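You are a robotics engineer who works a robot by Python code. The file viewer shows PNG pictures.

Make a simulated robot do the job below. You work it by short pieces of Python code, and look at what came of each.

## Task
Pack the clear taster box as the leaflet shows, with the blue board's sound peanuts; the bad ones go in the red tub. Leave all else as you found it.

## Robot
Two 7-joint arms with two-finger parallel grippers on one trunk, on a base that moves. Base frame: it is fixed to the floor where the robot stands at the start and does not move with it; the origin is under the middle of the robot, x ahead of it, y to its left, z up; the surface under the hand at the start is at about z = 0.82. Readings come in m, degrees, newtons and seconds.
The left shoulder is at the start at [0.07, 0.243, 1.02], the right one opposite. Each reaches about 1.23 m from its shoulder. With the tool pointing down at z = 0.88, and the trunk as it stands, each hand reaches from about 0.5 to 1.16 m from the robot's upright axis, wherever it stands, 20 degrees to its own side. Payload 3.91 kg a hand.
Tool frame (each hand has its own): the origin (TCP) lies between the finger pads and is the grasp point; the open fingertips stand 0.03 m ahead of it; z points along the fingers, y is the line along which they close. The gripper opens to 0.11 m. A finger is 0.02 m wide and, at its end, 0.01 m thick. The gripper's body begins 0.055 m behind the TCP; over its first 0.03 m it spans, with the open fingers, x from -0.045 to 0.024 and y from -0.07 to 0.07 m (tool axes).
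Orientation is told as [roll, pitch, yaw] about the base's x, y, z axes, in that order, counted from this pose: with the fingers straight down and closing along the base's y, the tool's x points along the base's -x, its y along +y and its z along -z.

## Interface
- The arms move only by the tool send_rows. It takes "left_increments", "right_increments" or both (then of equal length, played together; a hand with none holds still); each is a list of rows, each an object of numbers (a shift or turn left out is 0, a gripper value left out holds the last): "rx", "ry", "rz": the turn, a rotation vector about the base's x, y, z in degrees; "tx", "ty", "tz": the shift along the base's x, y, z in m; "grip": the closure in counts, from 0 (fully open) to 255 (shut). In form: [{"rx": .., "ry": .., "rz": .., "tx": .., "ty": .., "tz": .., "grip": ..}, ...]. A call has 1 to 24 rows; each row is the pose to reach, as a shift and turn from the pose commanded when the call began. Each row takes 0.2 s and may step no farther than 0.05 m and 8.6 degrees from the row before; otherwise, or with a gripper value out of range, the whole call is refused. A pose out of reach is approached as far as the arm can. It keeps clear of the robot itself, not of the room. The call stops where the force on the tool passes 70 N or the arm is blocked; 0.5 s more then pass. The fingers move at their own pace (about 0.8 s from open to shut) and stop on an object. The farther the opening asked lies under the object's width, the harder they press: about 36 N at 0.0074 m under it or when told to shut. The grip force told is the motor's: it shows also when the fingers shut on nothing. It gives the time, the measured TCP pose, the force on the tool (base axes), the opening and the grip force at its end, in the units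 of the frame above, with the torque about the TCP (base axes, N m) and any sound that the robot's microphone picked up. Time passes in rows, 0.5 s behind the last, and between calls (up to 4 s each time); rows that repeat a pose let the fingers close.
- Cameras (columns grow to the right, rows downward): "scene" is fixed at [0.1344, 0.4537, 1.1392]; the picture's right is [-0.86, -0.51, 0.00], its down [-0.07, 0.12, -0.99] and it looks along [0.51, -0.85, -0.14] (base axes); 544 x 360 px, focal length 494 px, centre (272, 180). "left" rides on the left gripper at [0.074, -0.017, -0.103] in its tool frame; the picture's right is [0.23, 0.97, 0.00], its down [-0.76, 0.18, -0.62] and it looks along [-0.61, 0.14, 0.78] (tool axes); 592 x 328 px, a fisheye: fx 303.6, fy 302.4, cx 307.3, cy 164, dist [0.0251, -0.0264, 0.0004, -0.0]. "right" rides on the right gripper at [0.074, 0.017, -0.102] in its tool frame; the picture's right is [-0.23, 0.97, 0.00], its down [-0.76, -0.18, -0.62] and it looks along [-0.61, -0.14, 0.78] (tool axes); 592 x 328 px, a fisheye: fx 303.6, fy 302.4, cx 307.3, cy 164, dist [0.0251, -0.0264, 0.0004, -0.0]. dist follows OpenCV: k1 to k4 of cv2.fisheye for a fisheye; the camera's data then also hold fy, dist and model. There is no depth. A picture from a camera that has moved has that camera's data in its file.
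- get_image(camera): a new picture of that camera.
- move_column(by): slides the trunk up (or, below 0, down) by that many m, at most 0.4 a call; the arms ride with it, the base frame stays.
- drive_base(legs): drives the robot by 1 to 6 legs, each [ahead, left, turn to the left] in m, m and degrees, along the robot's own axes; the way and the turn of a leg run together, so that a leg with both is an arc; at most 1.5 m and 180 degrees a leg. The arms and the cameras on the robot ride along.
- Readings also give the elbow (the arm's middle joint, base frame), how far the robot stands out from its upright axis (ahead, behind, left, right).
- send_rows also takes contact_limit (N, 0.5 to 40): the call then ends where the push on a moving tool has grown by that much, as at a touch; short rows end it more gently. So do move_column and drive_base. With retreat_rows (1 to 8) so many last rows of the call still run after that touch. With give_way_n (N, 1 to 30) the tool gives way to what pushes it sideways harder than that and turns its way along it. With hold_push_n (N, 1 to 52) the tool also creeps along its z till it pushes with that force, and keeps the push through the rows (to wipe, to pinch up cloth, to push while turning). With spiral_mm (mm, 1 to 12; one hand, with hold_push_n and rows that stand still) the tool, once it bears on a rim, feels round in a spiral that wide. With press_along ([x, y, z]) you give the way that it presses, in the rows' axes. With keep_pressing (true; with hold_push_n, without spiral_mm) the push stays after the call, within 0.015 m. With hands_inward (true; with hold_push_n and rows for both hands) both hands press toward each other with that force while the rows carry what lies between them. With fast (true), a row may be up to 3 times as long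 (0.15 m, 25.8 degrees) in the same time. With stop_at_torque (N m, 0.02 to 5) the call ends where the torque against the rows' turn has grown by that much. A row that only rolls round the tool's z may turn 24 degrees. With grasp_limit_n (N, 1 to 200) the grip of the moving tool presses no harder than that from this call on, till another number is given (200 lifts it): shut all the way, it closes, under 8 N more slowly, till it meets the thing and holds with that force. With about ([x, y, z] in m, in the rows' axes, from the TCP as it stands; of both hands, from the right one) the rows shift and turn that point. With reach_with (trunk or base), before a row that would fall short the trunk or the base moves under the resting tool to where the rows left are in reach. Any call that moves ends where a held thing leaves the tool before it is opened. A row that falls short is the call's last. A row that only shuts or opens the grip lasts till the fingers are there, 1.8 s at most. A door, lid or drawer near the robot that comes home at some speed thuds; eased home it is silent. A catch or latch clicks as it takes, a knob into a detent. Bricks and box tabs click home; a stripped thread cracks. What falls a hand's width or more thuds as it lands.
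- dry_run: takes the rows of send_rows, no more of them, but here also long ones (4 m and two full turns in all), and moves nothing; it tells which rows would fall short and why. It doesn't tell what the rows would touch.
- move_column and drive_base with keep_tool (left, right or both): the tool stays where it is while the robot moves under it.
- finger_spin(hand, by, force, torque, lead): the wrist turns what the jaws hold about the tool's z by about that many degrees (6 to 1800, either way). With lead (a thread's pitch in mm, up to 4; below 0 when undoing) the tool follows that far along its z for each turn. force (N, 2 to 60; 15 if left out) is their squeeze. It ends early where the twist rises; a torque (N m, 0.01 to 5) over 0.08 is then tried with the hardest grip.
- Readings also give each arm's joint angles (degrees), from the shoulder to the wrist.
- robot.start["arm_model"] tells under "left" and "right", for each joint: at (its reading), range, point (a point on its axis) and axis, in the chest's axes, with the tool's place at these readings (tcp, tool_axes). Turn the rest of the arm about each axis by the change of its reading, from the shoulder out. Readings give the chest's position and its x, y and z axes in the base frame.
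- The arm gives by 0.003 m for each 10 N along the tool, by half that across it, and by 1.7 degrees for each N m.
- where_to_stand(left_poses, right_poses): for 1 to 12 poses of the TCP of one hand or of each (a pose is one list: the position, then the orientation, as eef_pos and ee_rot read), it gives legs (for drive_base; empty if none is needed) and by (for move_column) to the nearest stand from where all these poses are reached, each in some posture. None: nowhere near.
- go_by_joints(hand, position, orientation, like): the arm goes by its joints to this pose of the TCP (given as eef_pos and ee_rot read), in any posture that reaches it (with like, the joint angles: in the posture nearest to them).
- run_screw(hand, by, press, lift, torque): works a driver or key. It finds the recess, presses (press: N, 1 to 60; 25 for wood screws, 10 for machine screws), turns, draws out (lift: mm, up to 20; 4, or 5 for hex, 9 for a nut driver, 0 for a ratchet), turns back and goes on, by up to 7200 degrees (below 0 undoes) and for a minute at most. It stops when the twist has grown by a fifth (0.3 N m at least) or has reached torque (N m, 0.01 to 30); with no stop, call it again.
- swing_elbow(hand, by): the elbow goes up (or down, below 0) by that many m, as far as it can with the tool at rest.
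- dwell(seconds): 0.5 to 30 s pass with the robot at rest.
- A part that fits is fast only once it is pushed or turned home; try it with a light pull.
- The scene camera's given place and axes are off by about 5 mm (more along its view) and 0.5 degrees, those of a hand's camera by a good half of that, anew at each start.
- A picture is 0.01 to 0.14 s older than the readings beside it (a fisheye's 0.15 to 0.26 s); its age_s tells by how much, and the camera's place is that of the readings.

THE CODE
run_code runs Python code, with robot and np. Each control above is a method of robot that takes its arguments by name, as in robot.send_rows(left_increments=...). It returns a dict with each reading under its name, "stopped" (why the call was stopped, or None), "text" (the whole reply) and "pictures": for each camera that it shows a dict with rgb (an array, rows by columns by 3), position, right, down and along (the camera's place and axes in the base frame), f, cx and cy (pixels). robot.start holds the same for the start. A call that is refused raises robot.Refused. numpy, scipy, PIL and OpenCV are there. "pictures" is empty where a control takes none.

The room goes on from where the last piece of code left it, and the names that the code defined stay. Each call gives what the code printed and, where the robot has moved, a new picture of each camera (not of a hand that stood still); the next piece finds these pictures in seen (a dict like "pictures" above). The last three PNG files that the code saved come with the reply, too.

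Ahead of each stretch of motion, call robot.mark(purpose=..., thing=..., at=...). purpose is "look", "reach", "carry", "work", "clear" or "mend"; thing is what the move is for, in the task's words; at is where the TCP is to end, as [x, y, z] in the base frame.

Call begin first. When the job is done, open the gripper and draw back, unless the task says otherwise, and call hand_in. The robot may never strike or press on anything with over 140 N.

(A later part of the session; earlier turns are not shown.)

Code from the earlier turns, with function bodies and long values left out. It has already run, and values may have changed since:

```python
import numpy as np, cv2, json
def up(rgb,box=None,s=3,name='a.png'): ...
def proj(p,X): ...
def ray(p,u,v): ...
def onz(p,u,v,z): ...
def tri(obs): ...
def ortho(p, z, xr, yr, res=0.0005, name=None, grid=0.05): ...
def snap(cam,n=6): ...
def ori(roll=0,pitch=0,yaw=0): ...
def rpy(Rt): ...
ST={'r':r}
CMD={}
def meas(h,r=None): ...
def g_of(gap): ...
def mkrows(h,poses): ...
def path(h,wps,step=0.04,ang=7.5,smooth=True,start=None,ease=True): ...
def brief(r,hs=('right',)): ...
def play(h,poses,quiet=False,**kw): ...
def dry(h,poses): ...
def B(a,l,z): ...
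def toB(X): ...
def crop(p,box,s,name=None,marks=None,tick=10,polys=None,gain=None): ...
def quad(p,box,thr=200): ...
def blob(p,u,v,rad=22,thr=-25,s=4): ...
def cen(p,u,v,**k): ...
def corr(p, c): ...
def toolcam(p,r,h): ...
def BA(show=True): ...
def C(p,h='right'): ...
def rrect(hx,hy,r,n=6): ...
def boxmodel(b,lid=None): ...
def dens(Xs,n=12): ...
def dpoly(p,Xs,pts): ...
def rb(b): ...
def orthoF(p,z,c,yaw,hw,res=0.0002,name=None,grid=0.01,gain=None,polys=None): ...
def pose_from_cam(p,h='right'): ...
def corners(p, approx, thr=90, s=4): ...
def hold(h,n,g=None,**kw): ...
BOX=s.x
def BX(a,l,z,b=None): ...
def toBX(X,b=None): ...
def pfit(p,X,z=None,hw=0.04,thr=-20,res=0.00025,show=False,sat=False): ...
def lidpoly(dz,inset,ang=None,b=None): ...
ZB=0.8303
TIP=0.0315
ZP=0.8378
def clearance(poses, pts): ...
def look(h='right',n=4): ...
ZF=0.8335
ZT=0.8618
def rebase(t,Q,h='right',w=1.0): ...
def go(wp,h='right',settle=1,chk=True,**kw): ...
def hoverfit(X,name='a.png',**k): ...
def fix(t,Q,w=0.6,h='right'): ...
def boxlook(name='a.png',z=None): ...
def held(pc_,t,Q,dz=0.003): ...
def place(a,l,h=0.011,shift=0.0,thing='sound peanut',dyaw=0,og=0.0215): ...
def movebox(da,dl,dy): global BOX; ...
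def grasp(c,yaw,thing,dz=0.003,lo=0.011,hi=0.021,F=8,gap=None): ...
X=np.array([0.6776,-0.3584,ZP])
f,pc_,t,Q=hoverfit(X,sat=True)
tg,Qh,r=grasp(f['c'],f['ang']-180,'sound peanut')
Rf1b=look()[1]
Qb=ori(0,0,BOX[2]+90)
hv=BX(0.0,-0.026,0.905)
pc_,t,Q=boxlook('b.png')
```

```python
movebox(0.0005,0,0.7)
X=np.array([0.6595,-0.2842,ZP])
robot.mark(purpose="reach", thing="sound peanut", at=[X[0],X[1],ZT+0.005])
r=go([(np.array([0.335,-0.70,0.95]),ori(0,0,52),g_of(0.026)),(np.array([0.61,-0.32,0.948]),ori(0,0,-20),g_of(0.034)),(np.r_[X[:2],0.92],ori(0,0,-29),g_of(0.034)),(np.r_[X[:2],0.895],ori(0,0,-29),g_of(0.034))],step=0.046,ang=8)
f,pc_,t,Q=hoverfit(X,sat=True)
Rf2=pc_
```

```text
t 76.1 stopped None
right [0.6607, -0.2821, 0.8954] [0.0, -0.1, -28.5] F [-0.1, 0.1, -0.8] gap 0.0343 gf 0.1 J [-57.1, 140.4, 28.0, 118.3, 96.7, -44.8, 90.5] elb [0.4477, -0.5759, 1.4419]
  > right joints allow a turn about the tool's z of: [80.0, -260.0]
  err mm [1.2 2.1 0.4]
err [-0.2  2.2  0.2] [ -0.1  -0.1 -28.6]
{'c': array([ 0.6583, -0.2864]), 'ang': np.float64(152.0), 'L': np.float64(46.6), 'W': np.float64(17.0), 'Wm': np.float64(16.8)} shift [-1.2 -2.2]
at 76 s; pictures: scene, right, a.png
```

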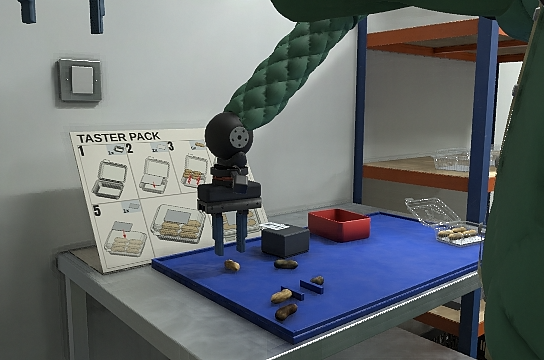

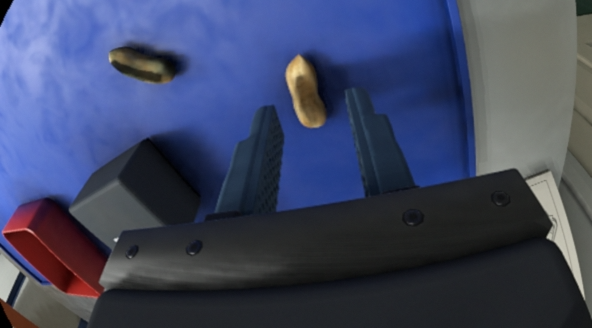

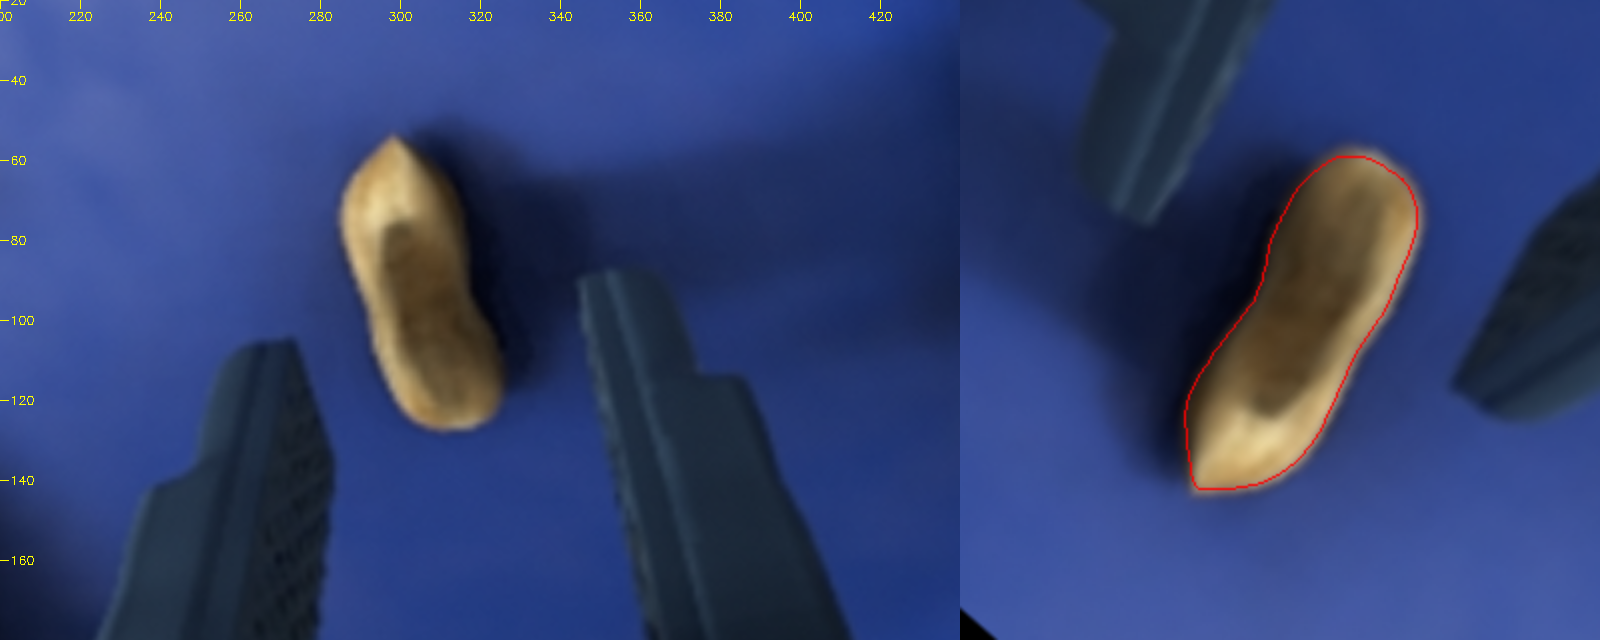

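```python
fix(t,Q,0.6)
tg,Qh,r=grasp(f['c'],f['ang']-180,'sound peanut',dz=0.0042)
Qb=ori(0,0,BOX[2]+90); hv=BX(-0.018,-0.026,0.908)
robot.mark(purpose="carry", thing="sound peanut", at=BX(-0.018,-0.026,0.884).tolist())
r=go([(tg+[-0.018,-0.003,0.06],Qh),(np.array([0.57,-0.37,0.945]),ori(0,0,-8)),(BX(-0.012,0.03,0.94),ori(0,0,58)),(hv+[0,0,0.015],Qb),(hv,Qb)],step=0.045,ang=8)
pc_,t,Q=boxlook(); fh=held(pc_,t,Q,0.0042)
```

```text
t 78.8 stopped None
right [0.661, -0.2859, 0.8655] [0.1, 0.3, -27.9] F [-0.3, 0.3, 0.1] gap 0.0149 gf 5.9 J [-59.7, 140.8, 27.3, 117.2, 94.8, -42.9, 90.7] elb [0.458, -0.5716, 1.4267]
  > right joints allow a turn about the tool's z of: [80.0, -260.0]
  err mm [ 2.7  0.5 -0.5]
t 82.8 stopped None
right [0.2994, -0.747, 0.9099] [-0.3, 0.0, 61.5] F [0.7, -0.5, -0.1] gap 0.0148 gf 6.0 J [15.2, 125.3, -68.0, 123.1, 102.3, -32.9, -61.6] elb [0.0094, -0.7014, 1.5181]
  > right joints allow a turn about the tool's z of: [280.0, -110.0]
  err mm [1.3 1.4 1.9]
err [1.9 0.6 1.5] [-0.2  0.1 61.5] tcp [-16.6 -24.5 909.5]
held {'c': array([ 0.301 , -0.7462]), 'ang': np.float64(62.7), 'L': np.float64(72.7), 'W': np.float64(23.2), 'Wm': np.float64(16.3)} [0.09085985 1.89151601]
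at 83 s; pictures: scene, right, a.png
```

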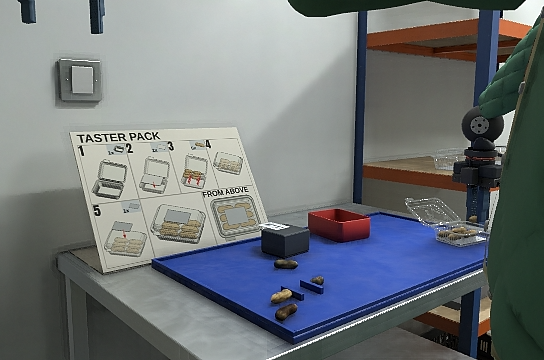

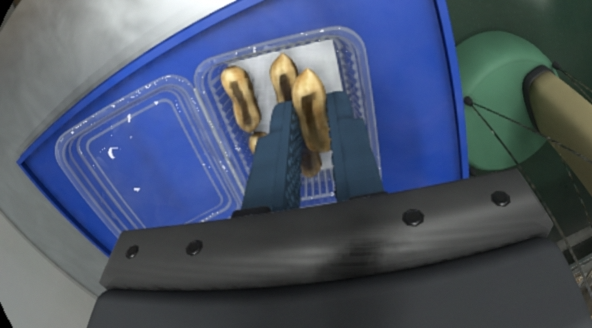

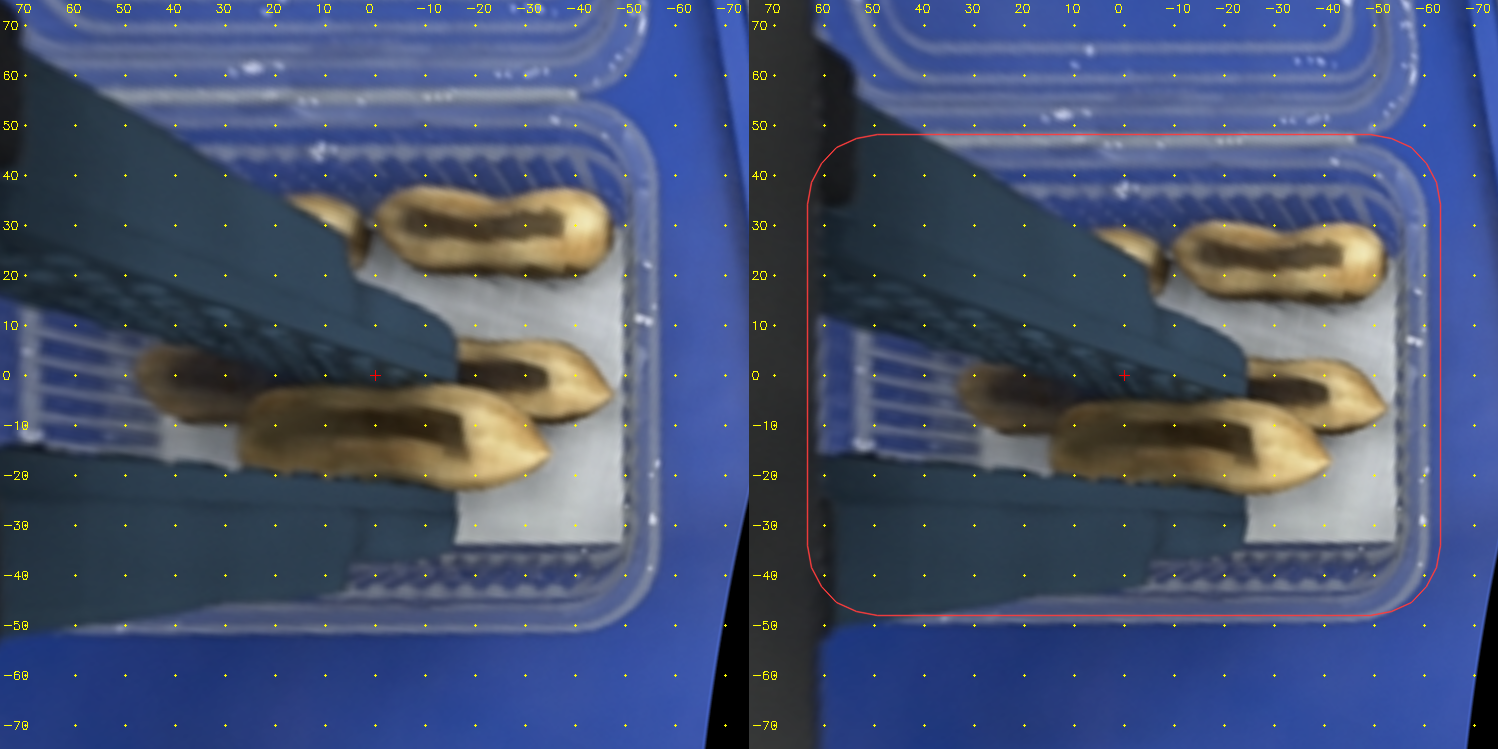

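```python
fix(t,Q,0.8)
def place2(a,l,h,shift,dyaw=0,og=0.021):
    Qb=ori(0,0,BOX[2]+90+dyaw); z=ZT+ZF-ZB+h; td=BX(a,l,z); z0=CMD['right'][0][2]
    robot.mark(purpose="carry", thing='sound peanut', at=td.tolist())
    r=play('right',[(BX(a,l,z0-(z0-z)*k),Qb,None) for k in (0.45,0.85,1,1)])
    print('  at',(toBX(meas('right')[0])*1000).round(1))
    robot.mark(purpose="clear", thing='sound peanut', at=BX(a+shift,l,z+0.035).tolist())
    r=play('right',[(BX(a+shift*.7,l,z+0.0005),Qb,g_of(og)),(BX(a+shift,l,z+0.001),Qb,g_of(og)),(BX(a+shift,l,z+0.012),Qb,None),(BX(a+shift*2,l,z+0.035),Qb,None)],quiet=True)
    return r
r=place2(-0.019,-0.0225,0.019,0.0025)
pc_,t,Q=boxlook()
```

```text
t 83.8 stopped None
right [0.2978, -0.7427, 0.8825] [0.0, -0.1, 61.5] F [-0.8, 0.3, 0.0] gap 0.0148 gf 6.2 J [13.5, 123.0, -68.4, 122.5, 99.0, -31.2, -58.6] elb [0.0213, -0.7158, 1.4997]
  > right joints allow a turn about the tool's z of: [280.0, -110.0]
  err mm [-1.1  2.2 -1.5]
  at [-21.  -21.1 882.5]
err [-0.3 -0.3 -1.8] [ 0.   0.  61.4] tcp [-14.1 -22.9 917.2]
at 85 s; pictures: scene, right, a.png
```

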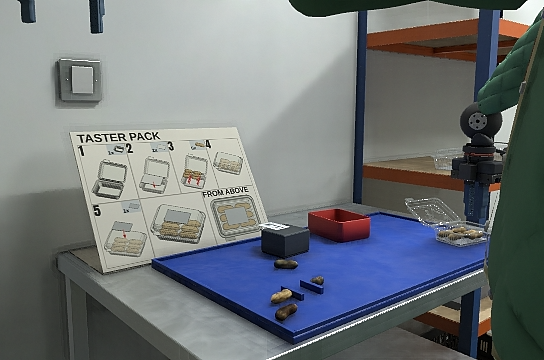

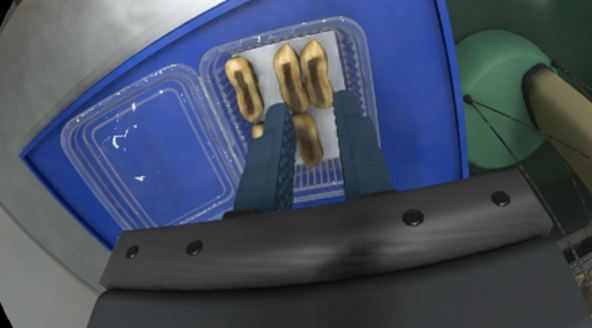

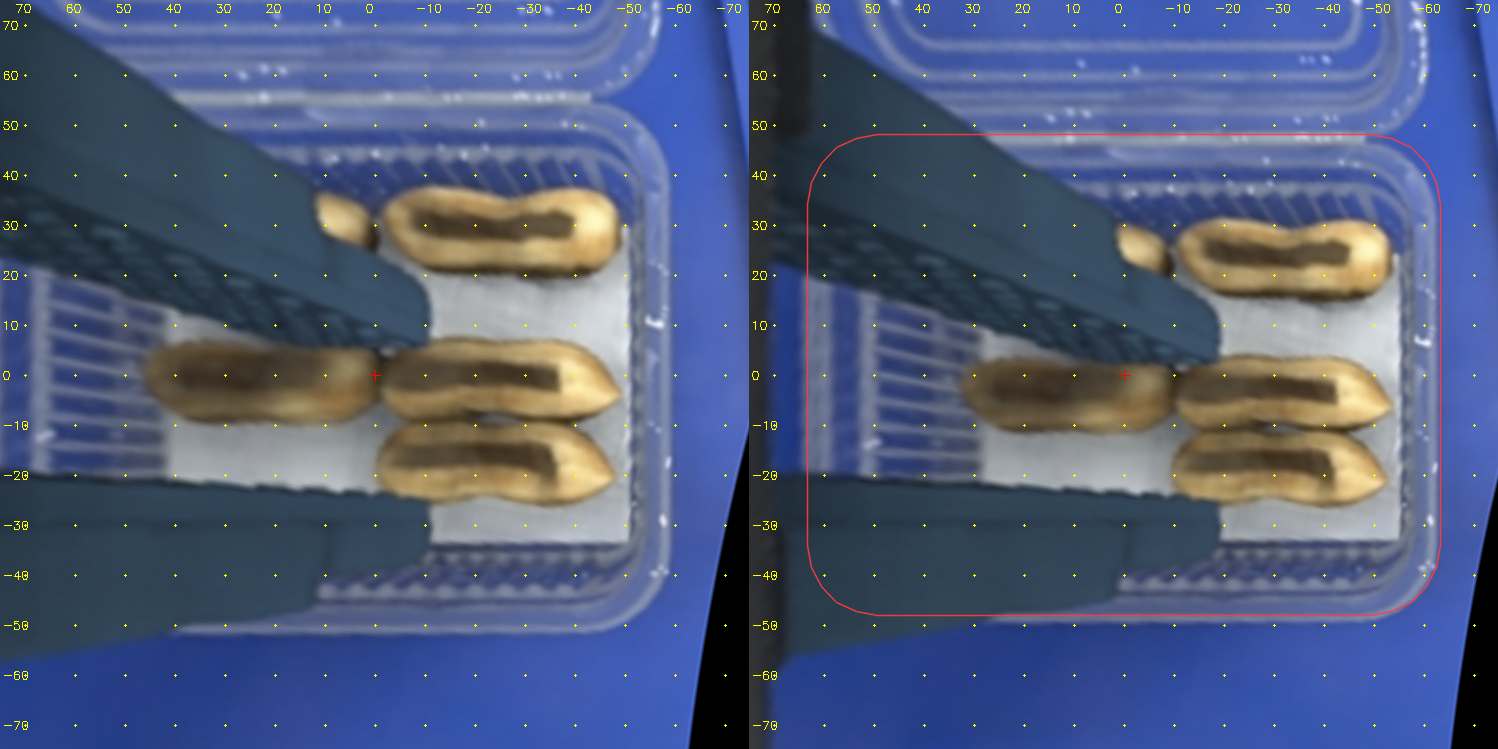

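```python
Sn=C(snap('scene',6),'scene')
for n,uv in dict(c=(281,296),e1=(270.7,298.5),e2=(291.5,292.5),brown=(285.5,311.5),b1=(275,315),b2=(296.5,306.5),small=(317.5,280),s1=(310.5,280),s2=(323,280)).items():
    X=onz(Sn,*uv,0.8372); print(n,X.round(4),toB(X).round(4))
for n,uv in dict(r1a=(303.5,299.5),r1b=(301,300.3),r2a=(323,293),r2b=(320,293.7),r2c=(300,286)).items():
    X=onz(Sn,*uv,0.8295); print(n,X.round(4),toB(X).round(4))
print(pfit(Sn,onz(Sn,281,296,0.8372),z=0.8372,hw=0.06))
crop(Sn,(260,265,335,325),18,'a.png',tick=5)
```

```text
c [ 0.5042 -0.1964  0.8372] [ 0.5407 -0.0216  0.8372]
e1 [ 0.513  -0.1791  0.8372] [ 0.5433 -0.0024  0.8372]
e2 [ 0.4971 -0.2182  0.8372] [ 0.5411 -0.0444  0.8372]
brown [ 0.4687 -0.1476  0.8372] [0.4912 0.0131 0.8372]
b1 [ 0.4757 -0.129   0.8372] [0.4918 0.0329 0.8372]
b2 [ 0.4635 -0.1721  0.8372] [ 0.4943 -0.0119  0.8372]
small [ 0.4864 -0.2928  0.8372] [ 0.5552 -0.1185  0.8372]
s1 [ 0.4968 -0.2865  0.8372] [ 0.563  -0.1092  0.8372]
s2 [ 0.4782 -0.2977  0.8372] [ 0.5491 -0.1258  0.8372]
r1a [ 0.4757 -0.219   0.8295] [ 0.521  -0.0522  0.8295]
r1b [ 0.4776 -0.214   0.8295] [ 0.5212 -0.0468  0.8295]
r2a [ 0.4608 -0.2605  0.8295] [ 0.5205 -0.0963  0.8295]
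r2b [ 0.4637 -0.2551  0.8295] [ 0.5215 -0.0903  0.8295]
r2c [ 0.5084 -0.2696  0.8295] [ 0.5685 -0.0894  0.8295]
{'c': array([ 0.5045, -0.1995]), 'ang': np.float64(97.4), 'L': np.float64(60.6), 'W': np.float64(29.0), 'Wm': np.float64(29.0)}
at 85 s; pictures: a.png
```

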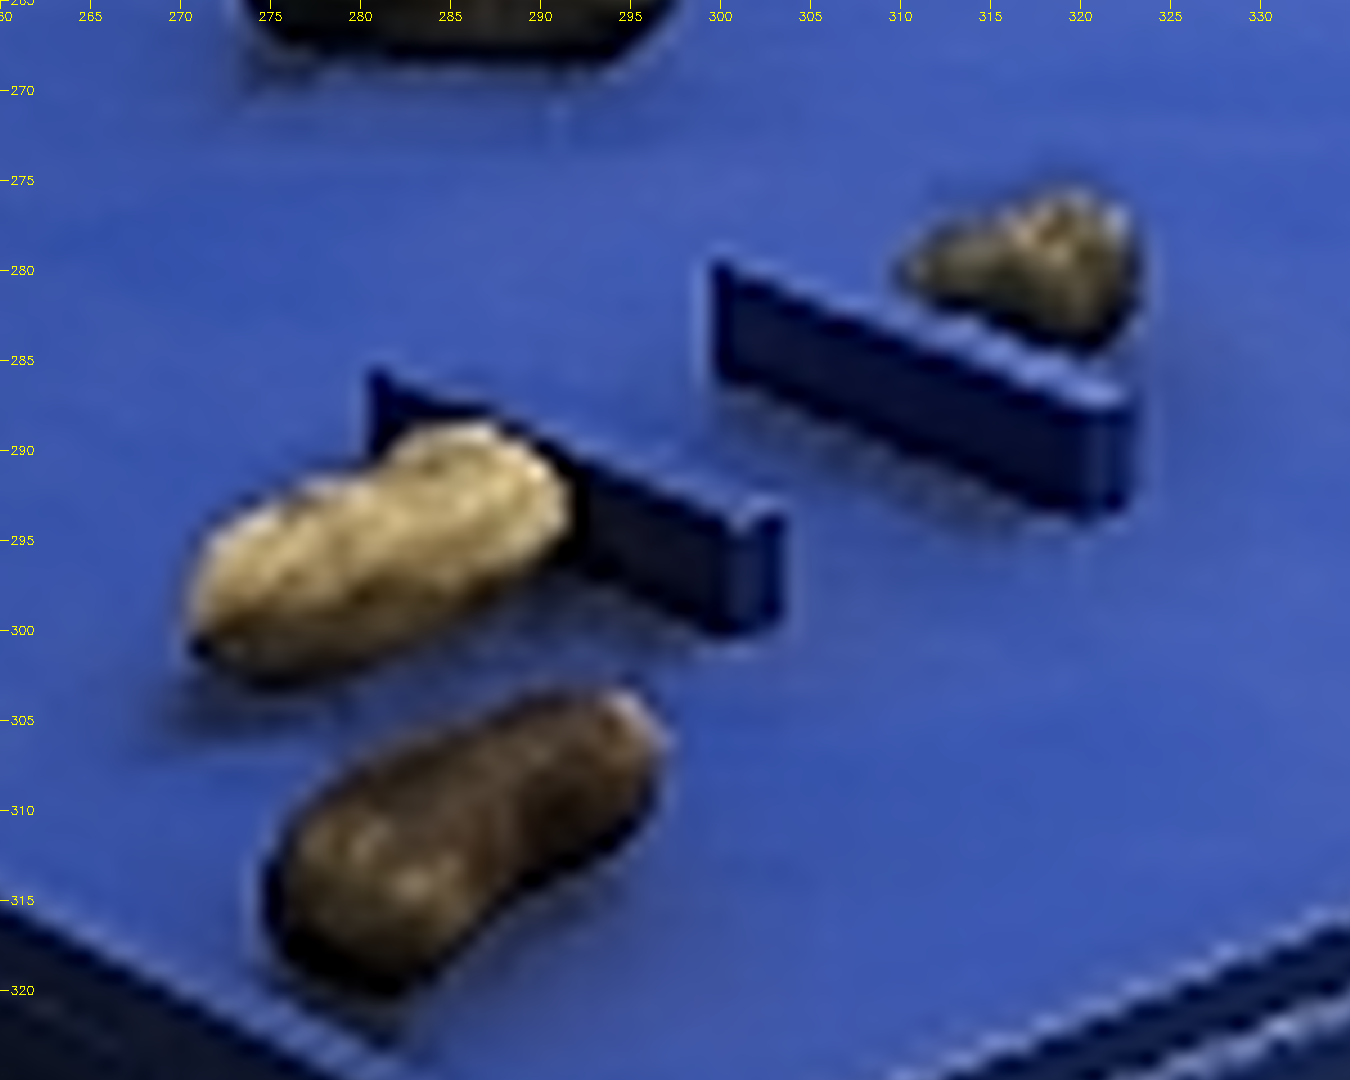

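```python
fix(t,Q,0.4)
X=np.array([0.504,-0.197,ZP])
robot.mark(purpose="reach", thing="sound peanut", at=[X[0],X[1],ZT+0.004])
r=go([(np.array([0.33,-0.67,0.935]),ori(0,0,62),g_of(0.024)),(np.array([0.49,-0.25,0.925]),ori(0,0,70),g_of(0.032)),(np.r_[X[:2],0.897],ori(0,0,71),g_of(0.032))],step=0.044,ang=8)
f,pc_,t,Q=hoverfit(X,sat=True)
Rrib=pc_
```

```text
t 90.0 stopped None
right [0.5045, -0.1962, 0.8983] [-0.1, 0.0, 71.1] F [0.5, -0.1, -0.6] gap 0.0342 gf 0.0 J [37.2, 50.4, -51.7, 137.1, 63.1, -107.4, 0.3] elb [0.3118, -0.6384, 0.9604]
  > right joints allow a turn about the tool's z of: [170.0, -180.0]
  err mm [0.5 0.8 1.3]
err [ 1.8 -1.9  0.4] [-0.1  0.  70.8]
{'c': array([ 0.5041, -0.2009]), 'ang': np.float64(82.1), 'L': np.float64(46.0), 'W': np.float64(18.0), 'Wm': np.float64(17.1)} shift [ 0.1 -3.9]
at 90 s; pictures: scene, right, a.png
```

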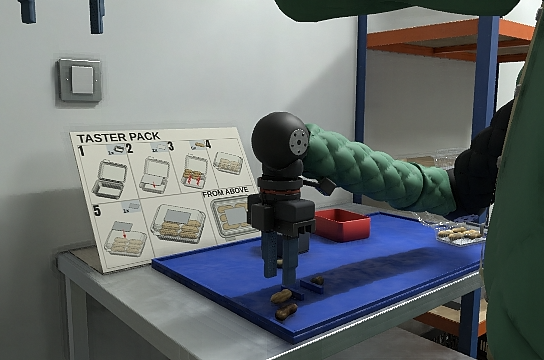

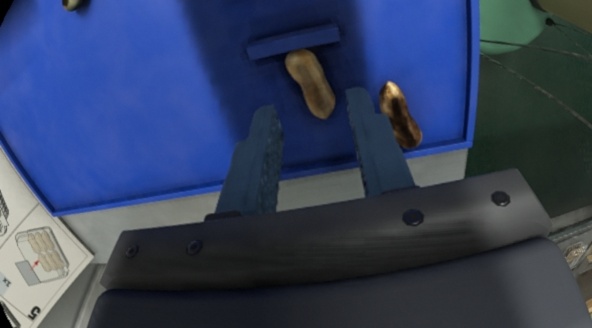

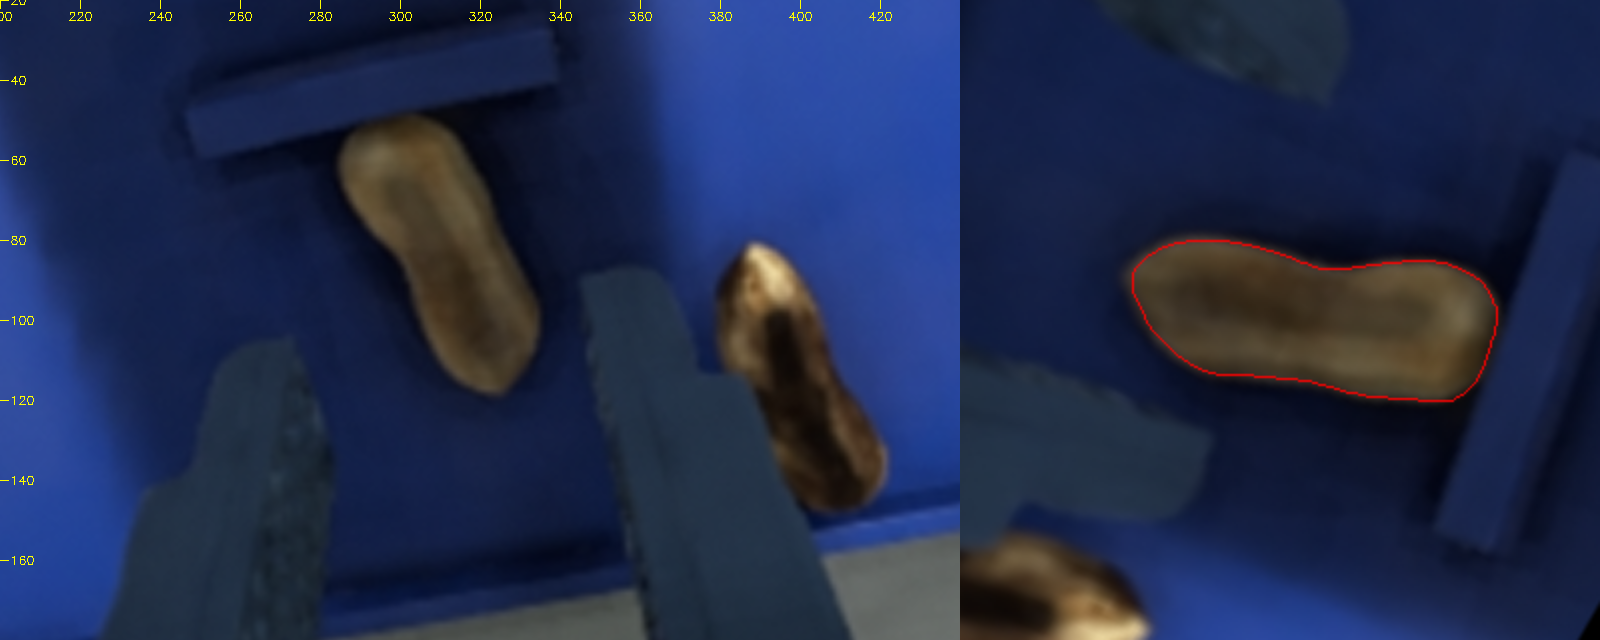

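```python
Sx=C(snap('scene',4),'scene'); crop(Sx,(380,150,510,260),10,'b.png',polys=list(boxmodel(BOX)))
robot.mark(purpose="reach", thing="sound peanut", at=[X[0],X[1],ZT+0.004])
r=robot.swing_elbow(hand='right',by=0.2); ST['r']=r; brief(r)
f,pc_,t,Q=hoverfit(X,sat=True)
```

```text
t 92.8 stopped None
right [0.5045, -0.1963, 0.8986] [0.3, -0.4, 71.1] F [0.5, -0.7, 0.0] gap 0.0324 gf 0.0 J [77.3, 57.4, -96.6, 137.1, 72.2, -83.1, 10.1] elb [0.382, -0.6762, 1.1631]
err [ 1.7 -1.  -0.4] [ 0.2 -0.2 70.7]
{'c': array([ 0.5041, -0.1995]), 'ang': np.float64(82.2), 'L': np.float64(45.6), 'W': np.float64(17.3), 'Wm': np.float64(16.7)} shift [ 0.1 -2.5]
at 93 s; pictures: scene, b.png, a.png
```

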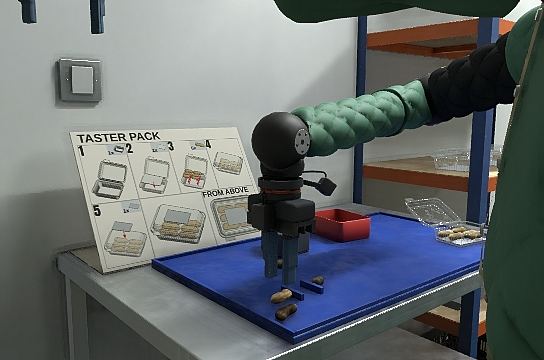

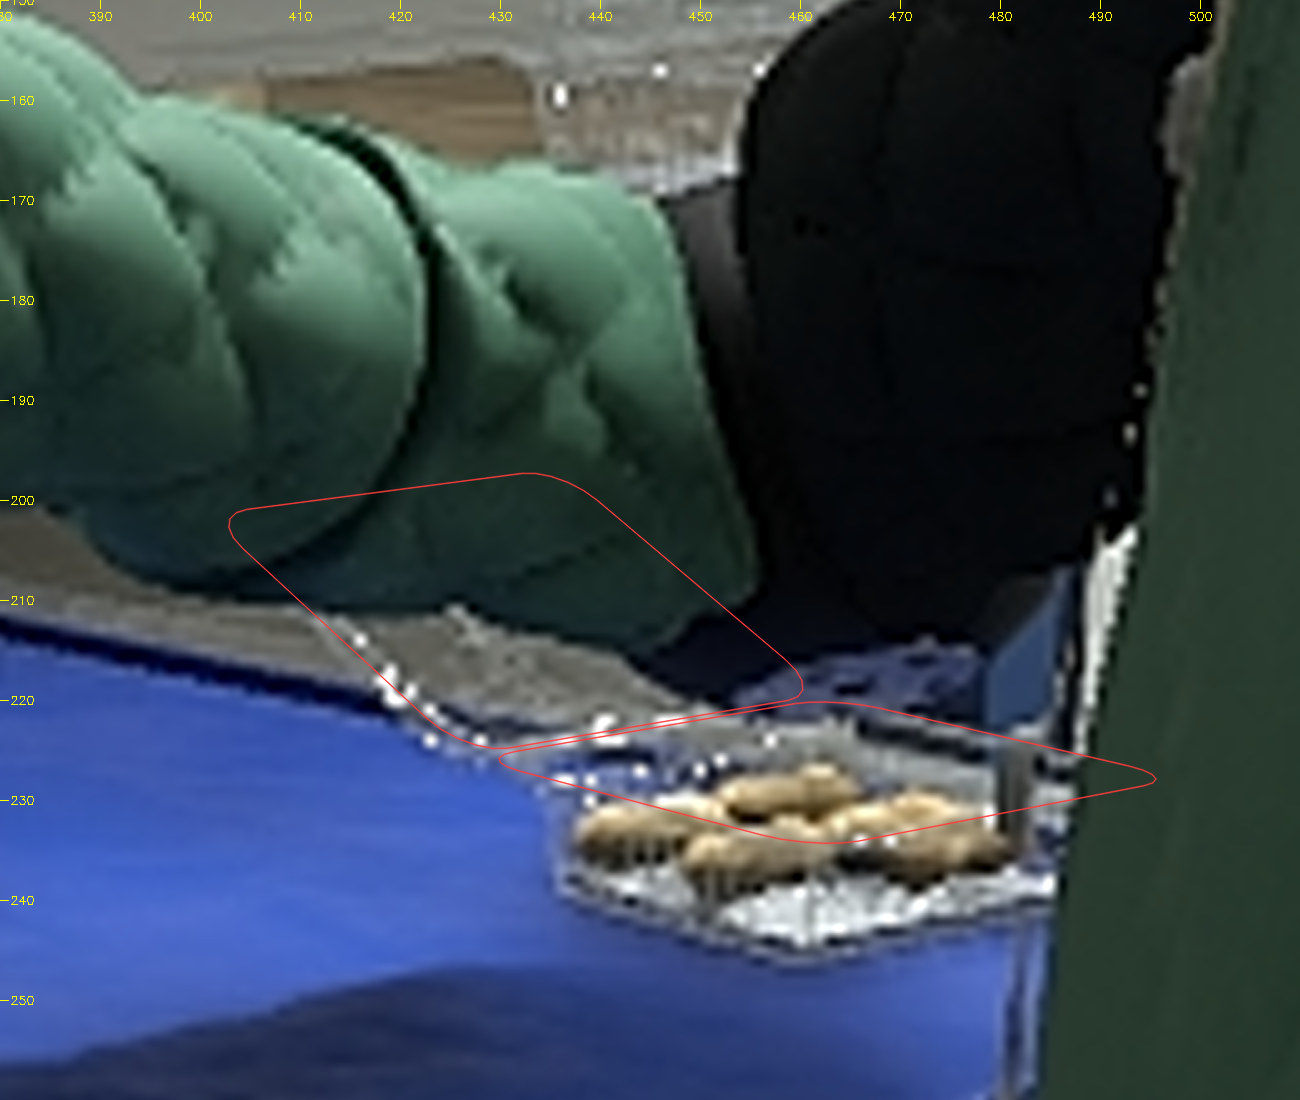

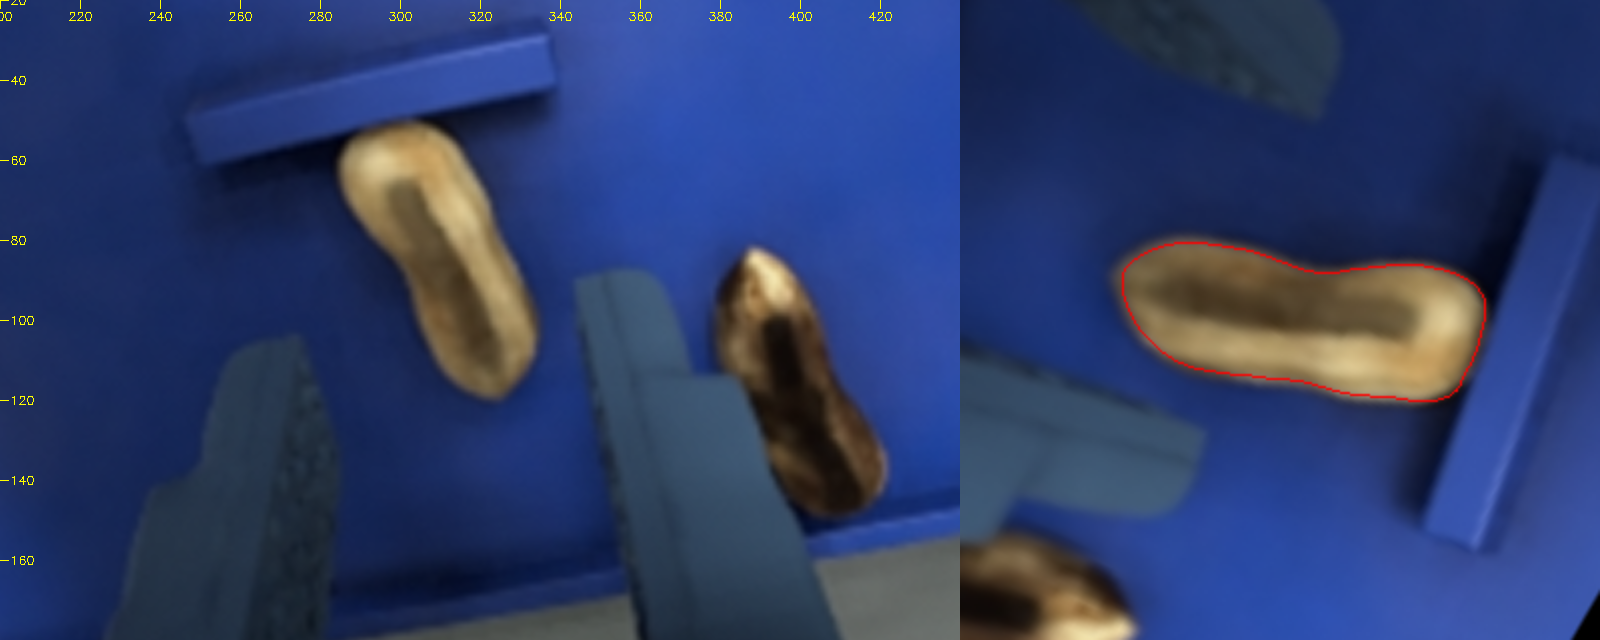

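```python
Rrib=pc_
fix(t,Q,0.7)
tg,Qh,r=grasp(f['c']+[0,0.0003],f['ang'],'sound peanut',dz=0.0042)
Qb=ori(0,0,BOX[2]+90); hv=BX(-0.018,0.023,0.908)
wp=[(tg+[-0.003,0.003,0.045],Qh),(np.array([0.46,-0.32,0.94]),ori(0,0,76)),(BX(-0.014,0.07,0.935),ori(0,0,63)),(hv+[0,0,0.015],Qb),(hv,Qb)]
pp=path('right',wp,step=0.044,ang=8); d=robot.dry_run(right_increments=mkrows('right',pp)); print({k:v for k,v in d.items() if k!='pictures'})
```

```text
t 95.4 stopped None
right [0.5028, -0.1984, 0.8671] [0.2, -0.1, 82.7] F [-0.3, -1.0, 0.5] gap 0.015 gf 8.0 J [75.6, 57.0, -99.3, 135.7, 68.7, -81.0, -1.6] elb [0.384, -0.6764, 1.1539]
  > right joints allow a turn about the tool's z of: [180.0, -170.0]
  err mm [-1.3  0.8  1.1]
{'stopped': None, 'text': 'every row is in reach', 'every row is in reach': ''}
at 95 s; pictures: scene, right
```

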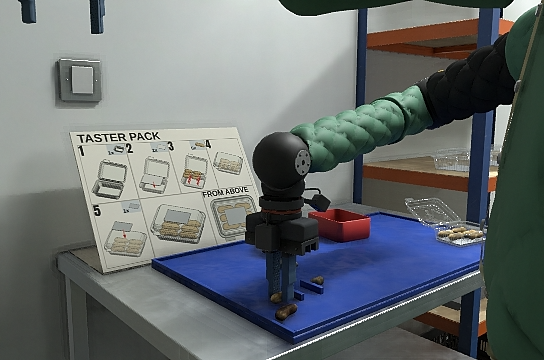

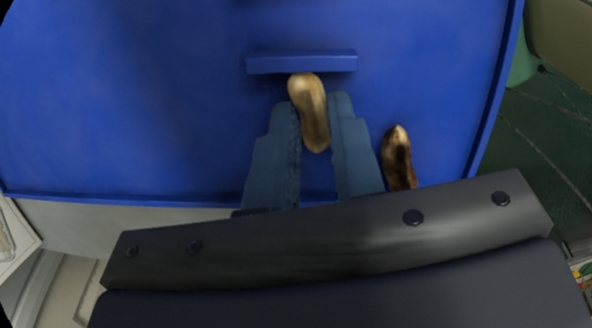

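```python
robot.mark(purpose="carry", thing="sound peanut", at=BX(-0.018,0.023,0.884).tolist())
r=play('right',pp[:7])
if r['right_elbow'][2]<1.03 and toB(r['right_elbow'])[0]>0.33: raise RuntimeError('elbow')
r=play('right',pp[7:]+[pp[-1]])
pc_,t,Q=boxlook()
```

```text
t 97.7 stopped None
right [0.4251, -0.4184, 0.9372] [-0.1, -0.3, 72.5] F [0.4, -0.7, 0.7] gap 0.0147 gf 7.7 J [77.2, 91.4, -94.7, 143.2, 75.5, -79.0, -19.4] elb [0.0938, -0.7857, 1.2336]
  > right joints allow a turn about the tool's z of: [190.0, -150.0]
  err mm [-2.5  1.3 -1.4]
t 100.6 stopped None
right [0.3227, -0.702, 0.9081] [-0.2, -0.1, 61.9] F [-0.5, 0.7, -0.2] gap 0.0148 gf 8.2 J [78.4, 118.7, -100.2, 126.8, 81.7, -69.8, -52.8] elb [-0.1532, -0.7369, 1.2745]
  > right joints allow a turn about the tool's z of: [220.0, -120.0]
  err mm [1.2 3.4 0.1]
err [ 1.1  2.2 -0.7] [-0.3 -0.2 61.7] tcp [-18.   25.5 907.3]
at 101 s; pictures: scene, right, a.png
```

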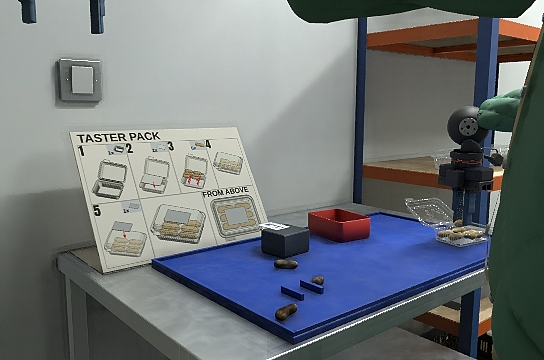

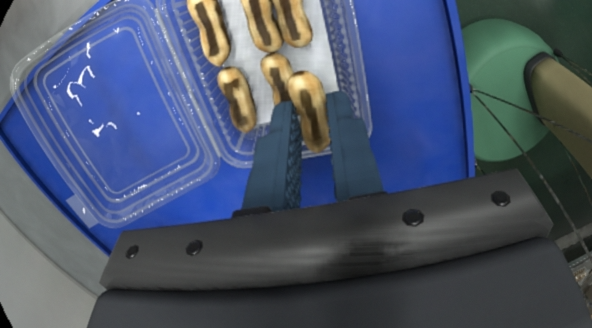

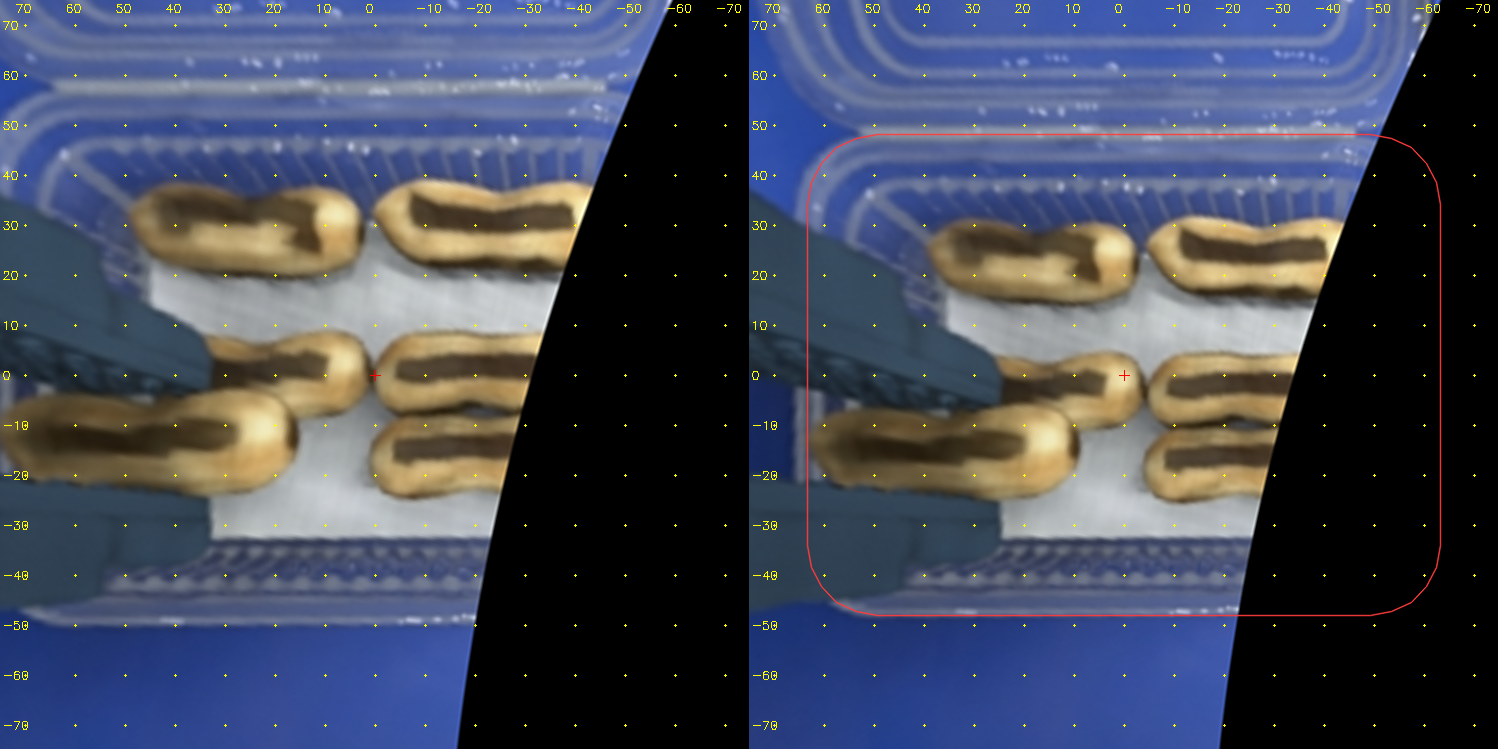

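```python
fix(t,Q,0.9)
r=place2(-0.018,0.0262,0.0195,0.002)
pc_,t,Q=boxlook()
Sx=C(snap('scene',4),'scene'); crop(Sx,(395,180,500,260),13,'b.png',polys=list(boxmodel(BOX)))
```

```text
t 101.5 stopped None
right [0.3208, -0.7027, 0.8839] [0.2, 0.3, 61.4] F [0.0, -0.4, 0.2] gap 0.0148 gf 7.5 J [77.2, 117.4, -102.2, 125.9, 80.1, -67.5, -51.4] elb [-0.1437, -0.7379, 1.2779]
  > right joints allow a turn about the tool's z of: [220.0, -120.0]
  err mm [-2.2 -0.1 -0.6]
  at [-19.9  25.  883.9]
err [-0.9 -1.2  1.3] [ 0.2  0.3 61.2] tcp [-14.2  24.7 920.8]
at 103 s; pictures: scene, right, a.png, b.png
```

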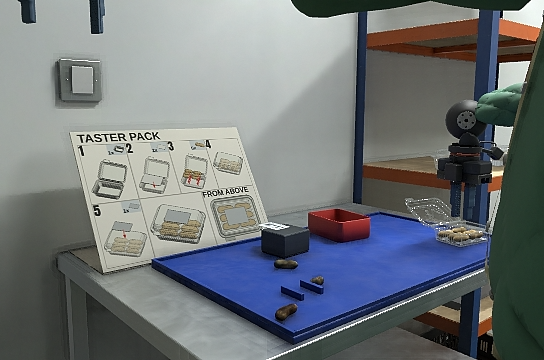

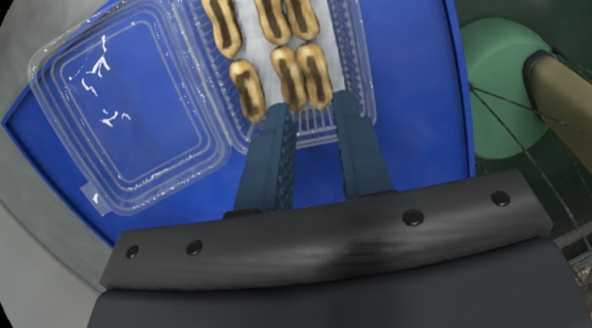

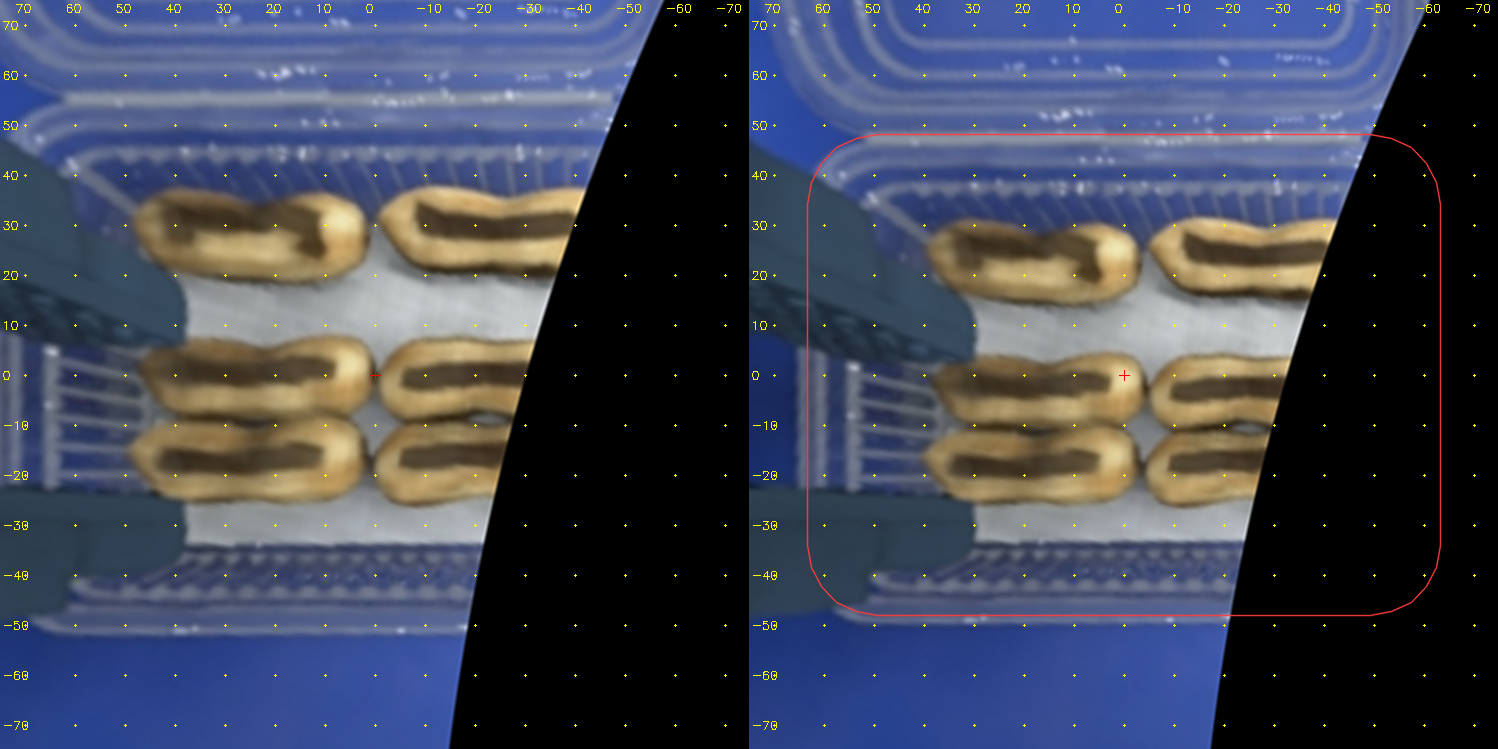

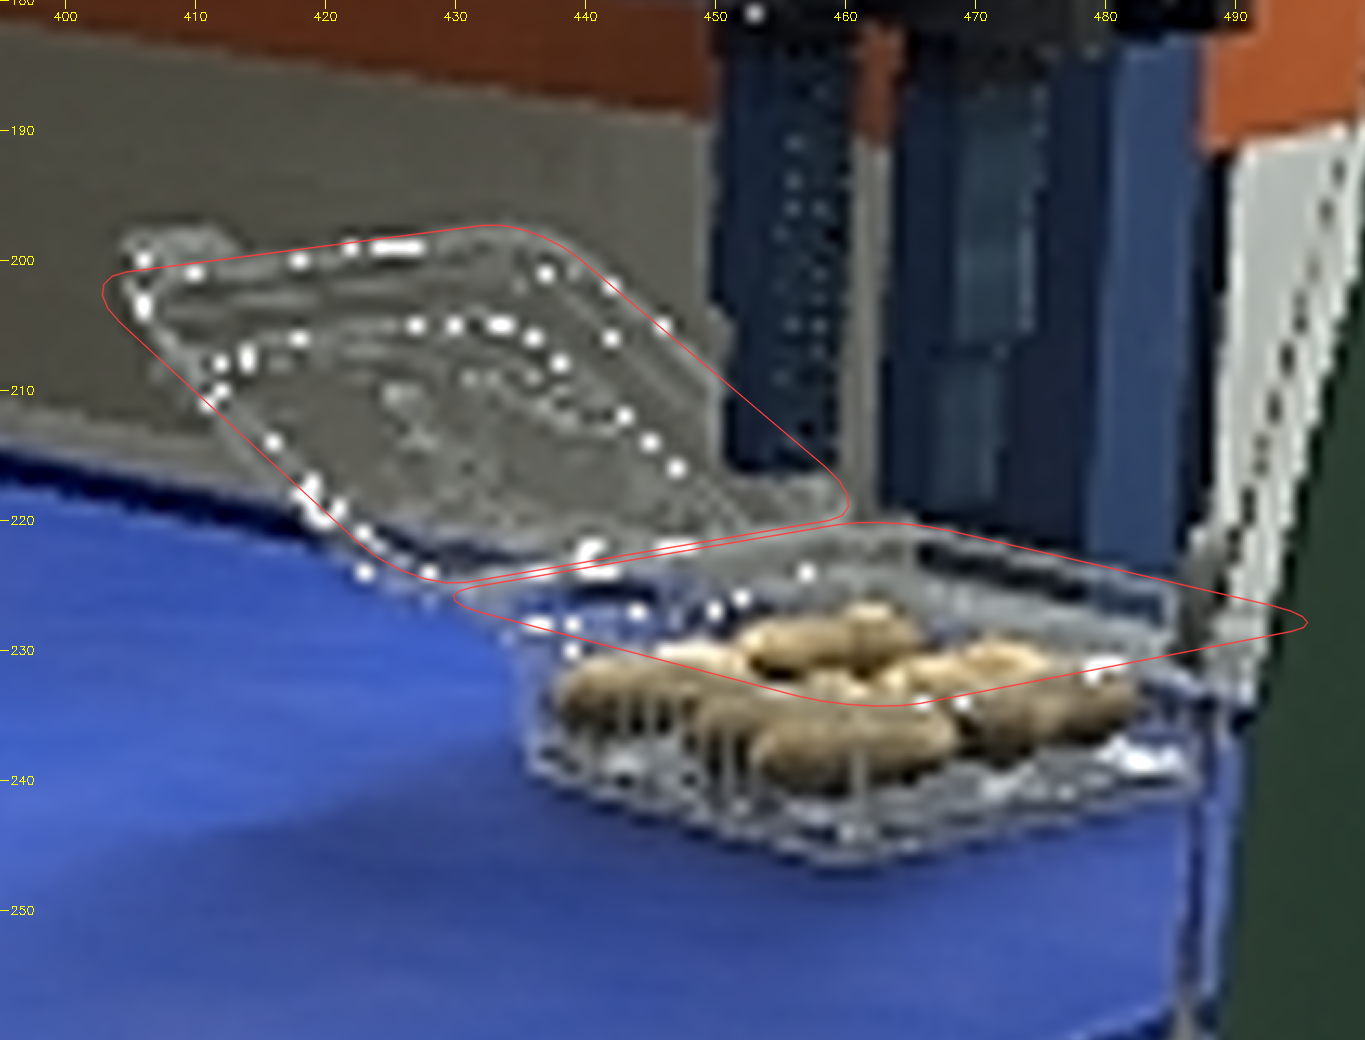

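```python
fix(t,Q,0.5)
HA,HZ=0.0485,0.8595
def lidpt(rr_,n,beta):
    e=np.radians(180-beta); d=np.array([np.cos(e),np.sin(e)]); nn=np.array([np.sin(e),-np.cos(e)])
    return np.array([HA,HZ])+rr_*d+n*nn
def pitch_of(beta): return np.interp(beta,[0,30,90,153,170],[0,6,24,47,47])
RC,ND,OV=0.0845,0.0112,0.013
def lidpose(beta,l=0.0,back=0.0):
    p=pitch_of(beta); Q=ori(0,p,BOX[2])
    if 180-beta<90-p: c=lidpt(RC,ND,beta); k=np.array([0.01+back,0,TIP-OV])
    else: c=lidpt(RC-OV,ND+back,beta); k=np.array([0.01,0,TIP])
    return BX(c[0],l,c[1])-Q.apply(k),Q
for b in (153,140,130,125,110,90,60,30,10,0): print(b,(toBX(lidpose(b)[0])*1000).round(1),pitch_of(b).round(1))
ts,Qs=lidpose(153,back=0.010); print(toBX(ts))
gl=g_of(0.040)
wp=[(BX(0.04,0.015,0.965),ori(0,3,48),g_of(0.028)),(BX(0.14,0.0,0.972),ori(0,20,3),gl),(BX(0.178,0,0.925),ori(0,41,-23),gl),(ts,Qs,gl)]
pp=path('right',wp,ang=7.8)
tab=np.array([BX(0.144,l,0.906) for l in np.linspace(0.02,0.05,5)])
lidpts=np.vstack([dens(lidpoly(0,0)),dens(lidpoly(0.011,0.010)),tab])
print(len(pp),clearance(pp,lidpts))
d=dry('right',pp+[lidpose(b)+(None,) for b in (150,130,110,90,60,30,0)])
```

```text
153 [149.2  -0.  893.2] 47.0
140 [140.3  -0.  912.2] 42.3
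130 [130.8  -0.  925.2] 38.6
125 [125.6   0.  930.9] 36.8
110 [108.4   0.  944.6] 31.3
90 [ 81.6   0.  955.7] 24.0
60 [ 40.3   0.  954.9] 15.0
30 [  5.4  -0.  935.2] 6.0
10 [ -8.9  -0.  914.1] 2.0
0 [-13.    0.  902.2] 0.0
[0.15604476 0.         0.88587282]
15 [49. 64. 67. 55. 44. 37. 34. 35. 33. 22. 11.  5.  1.  4.  8.]
every row is in reach
at 103 s; pictures: scene
```

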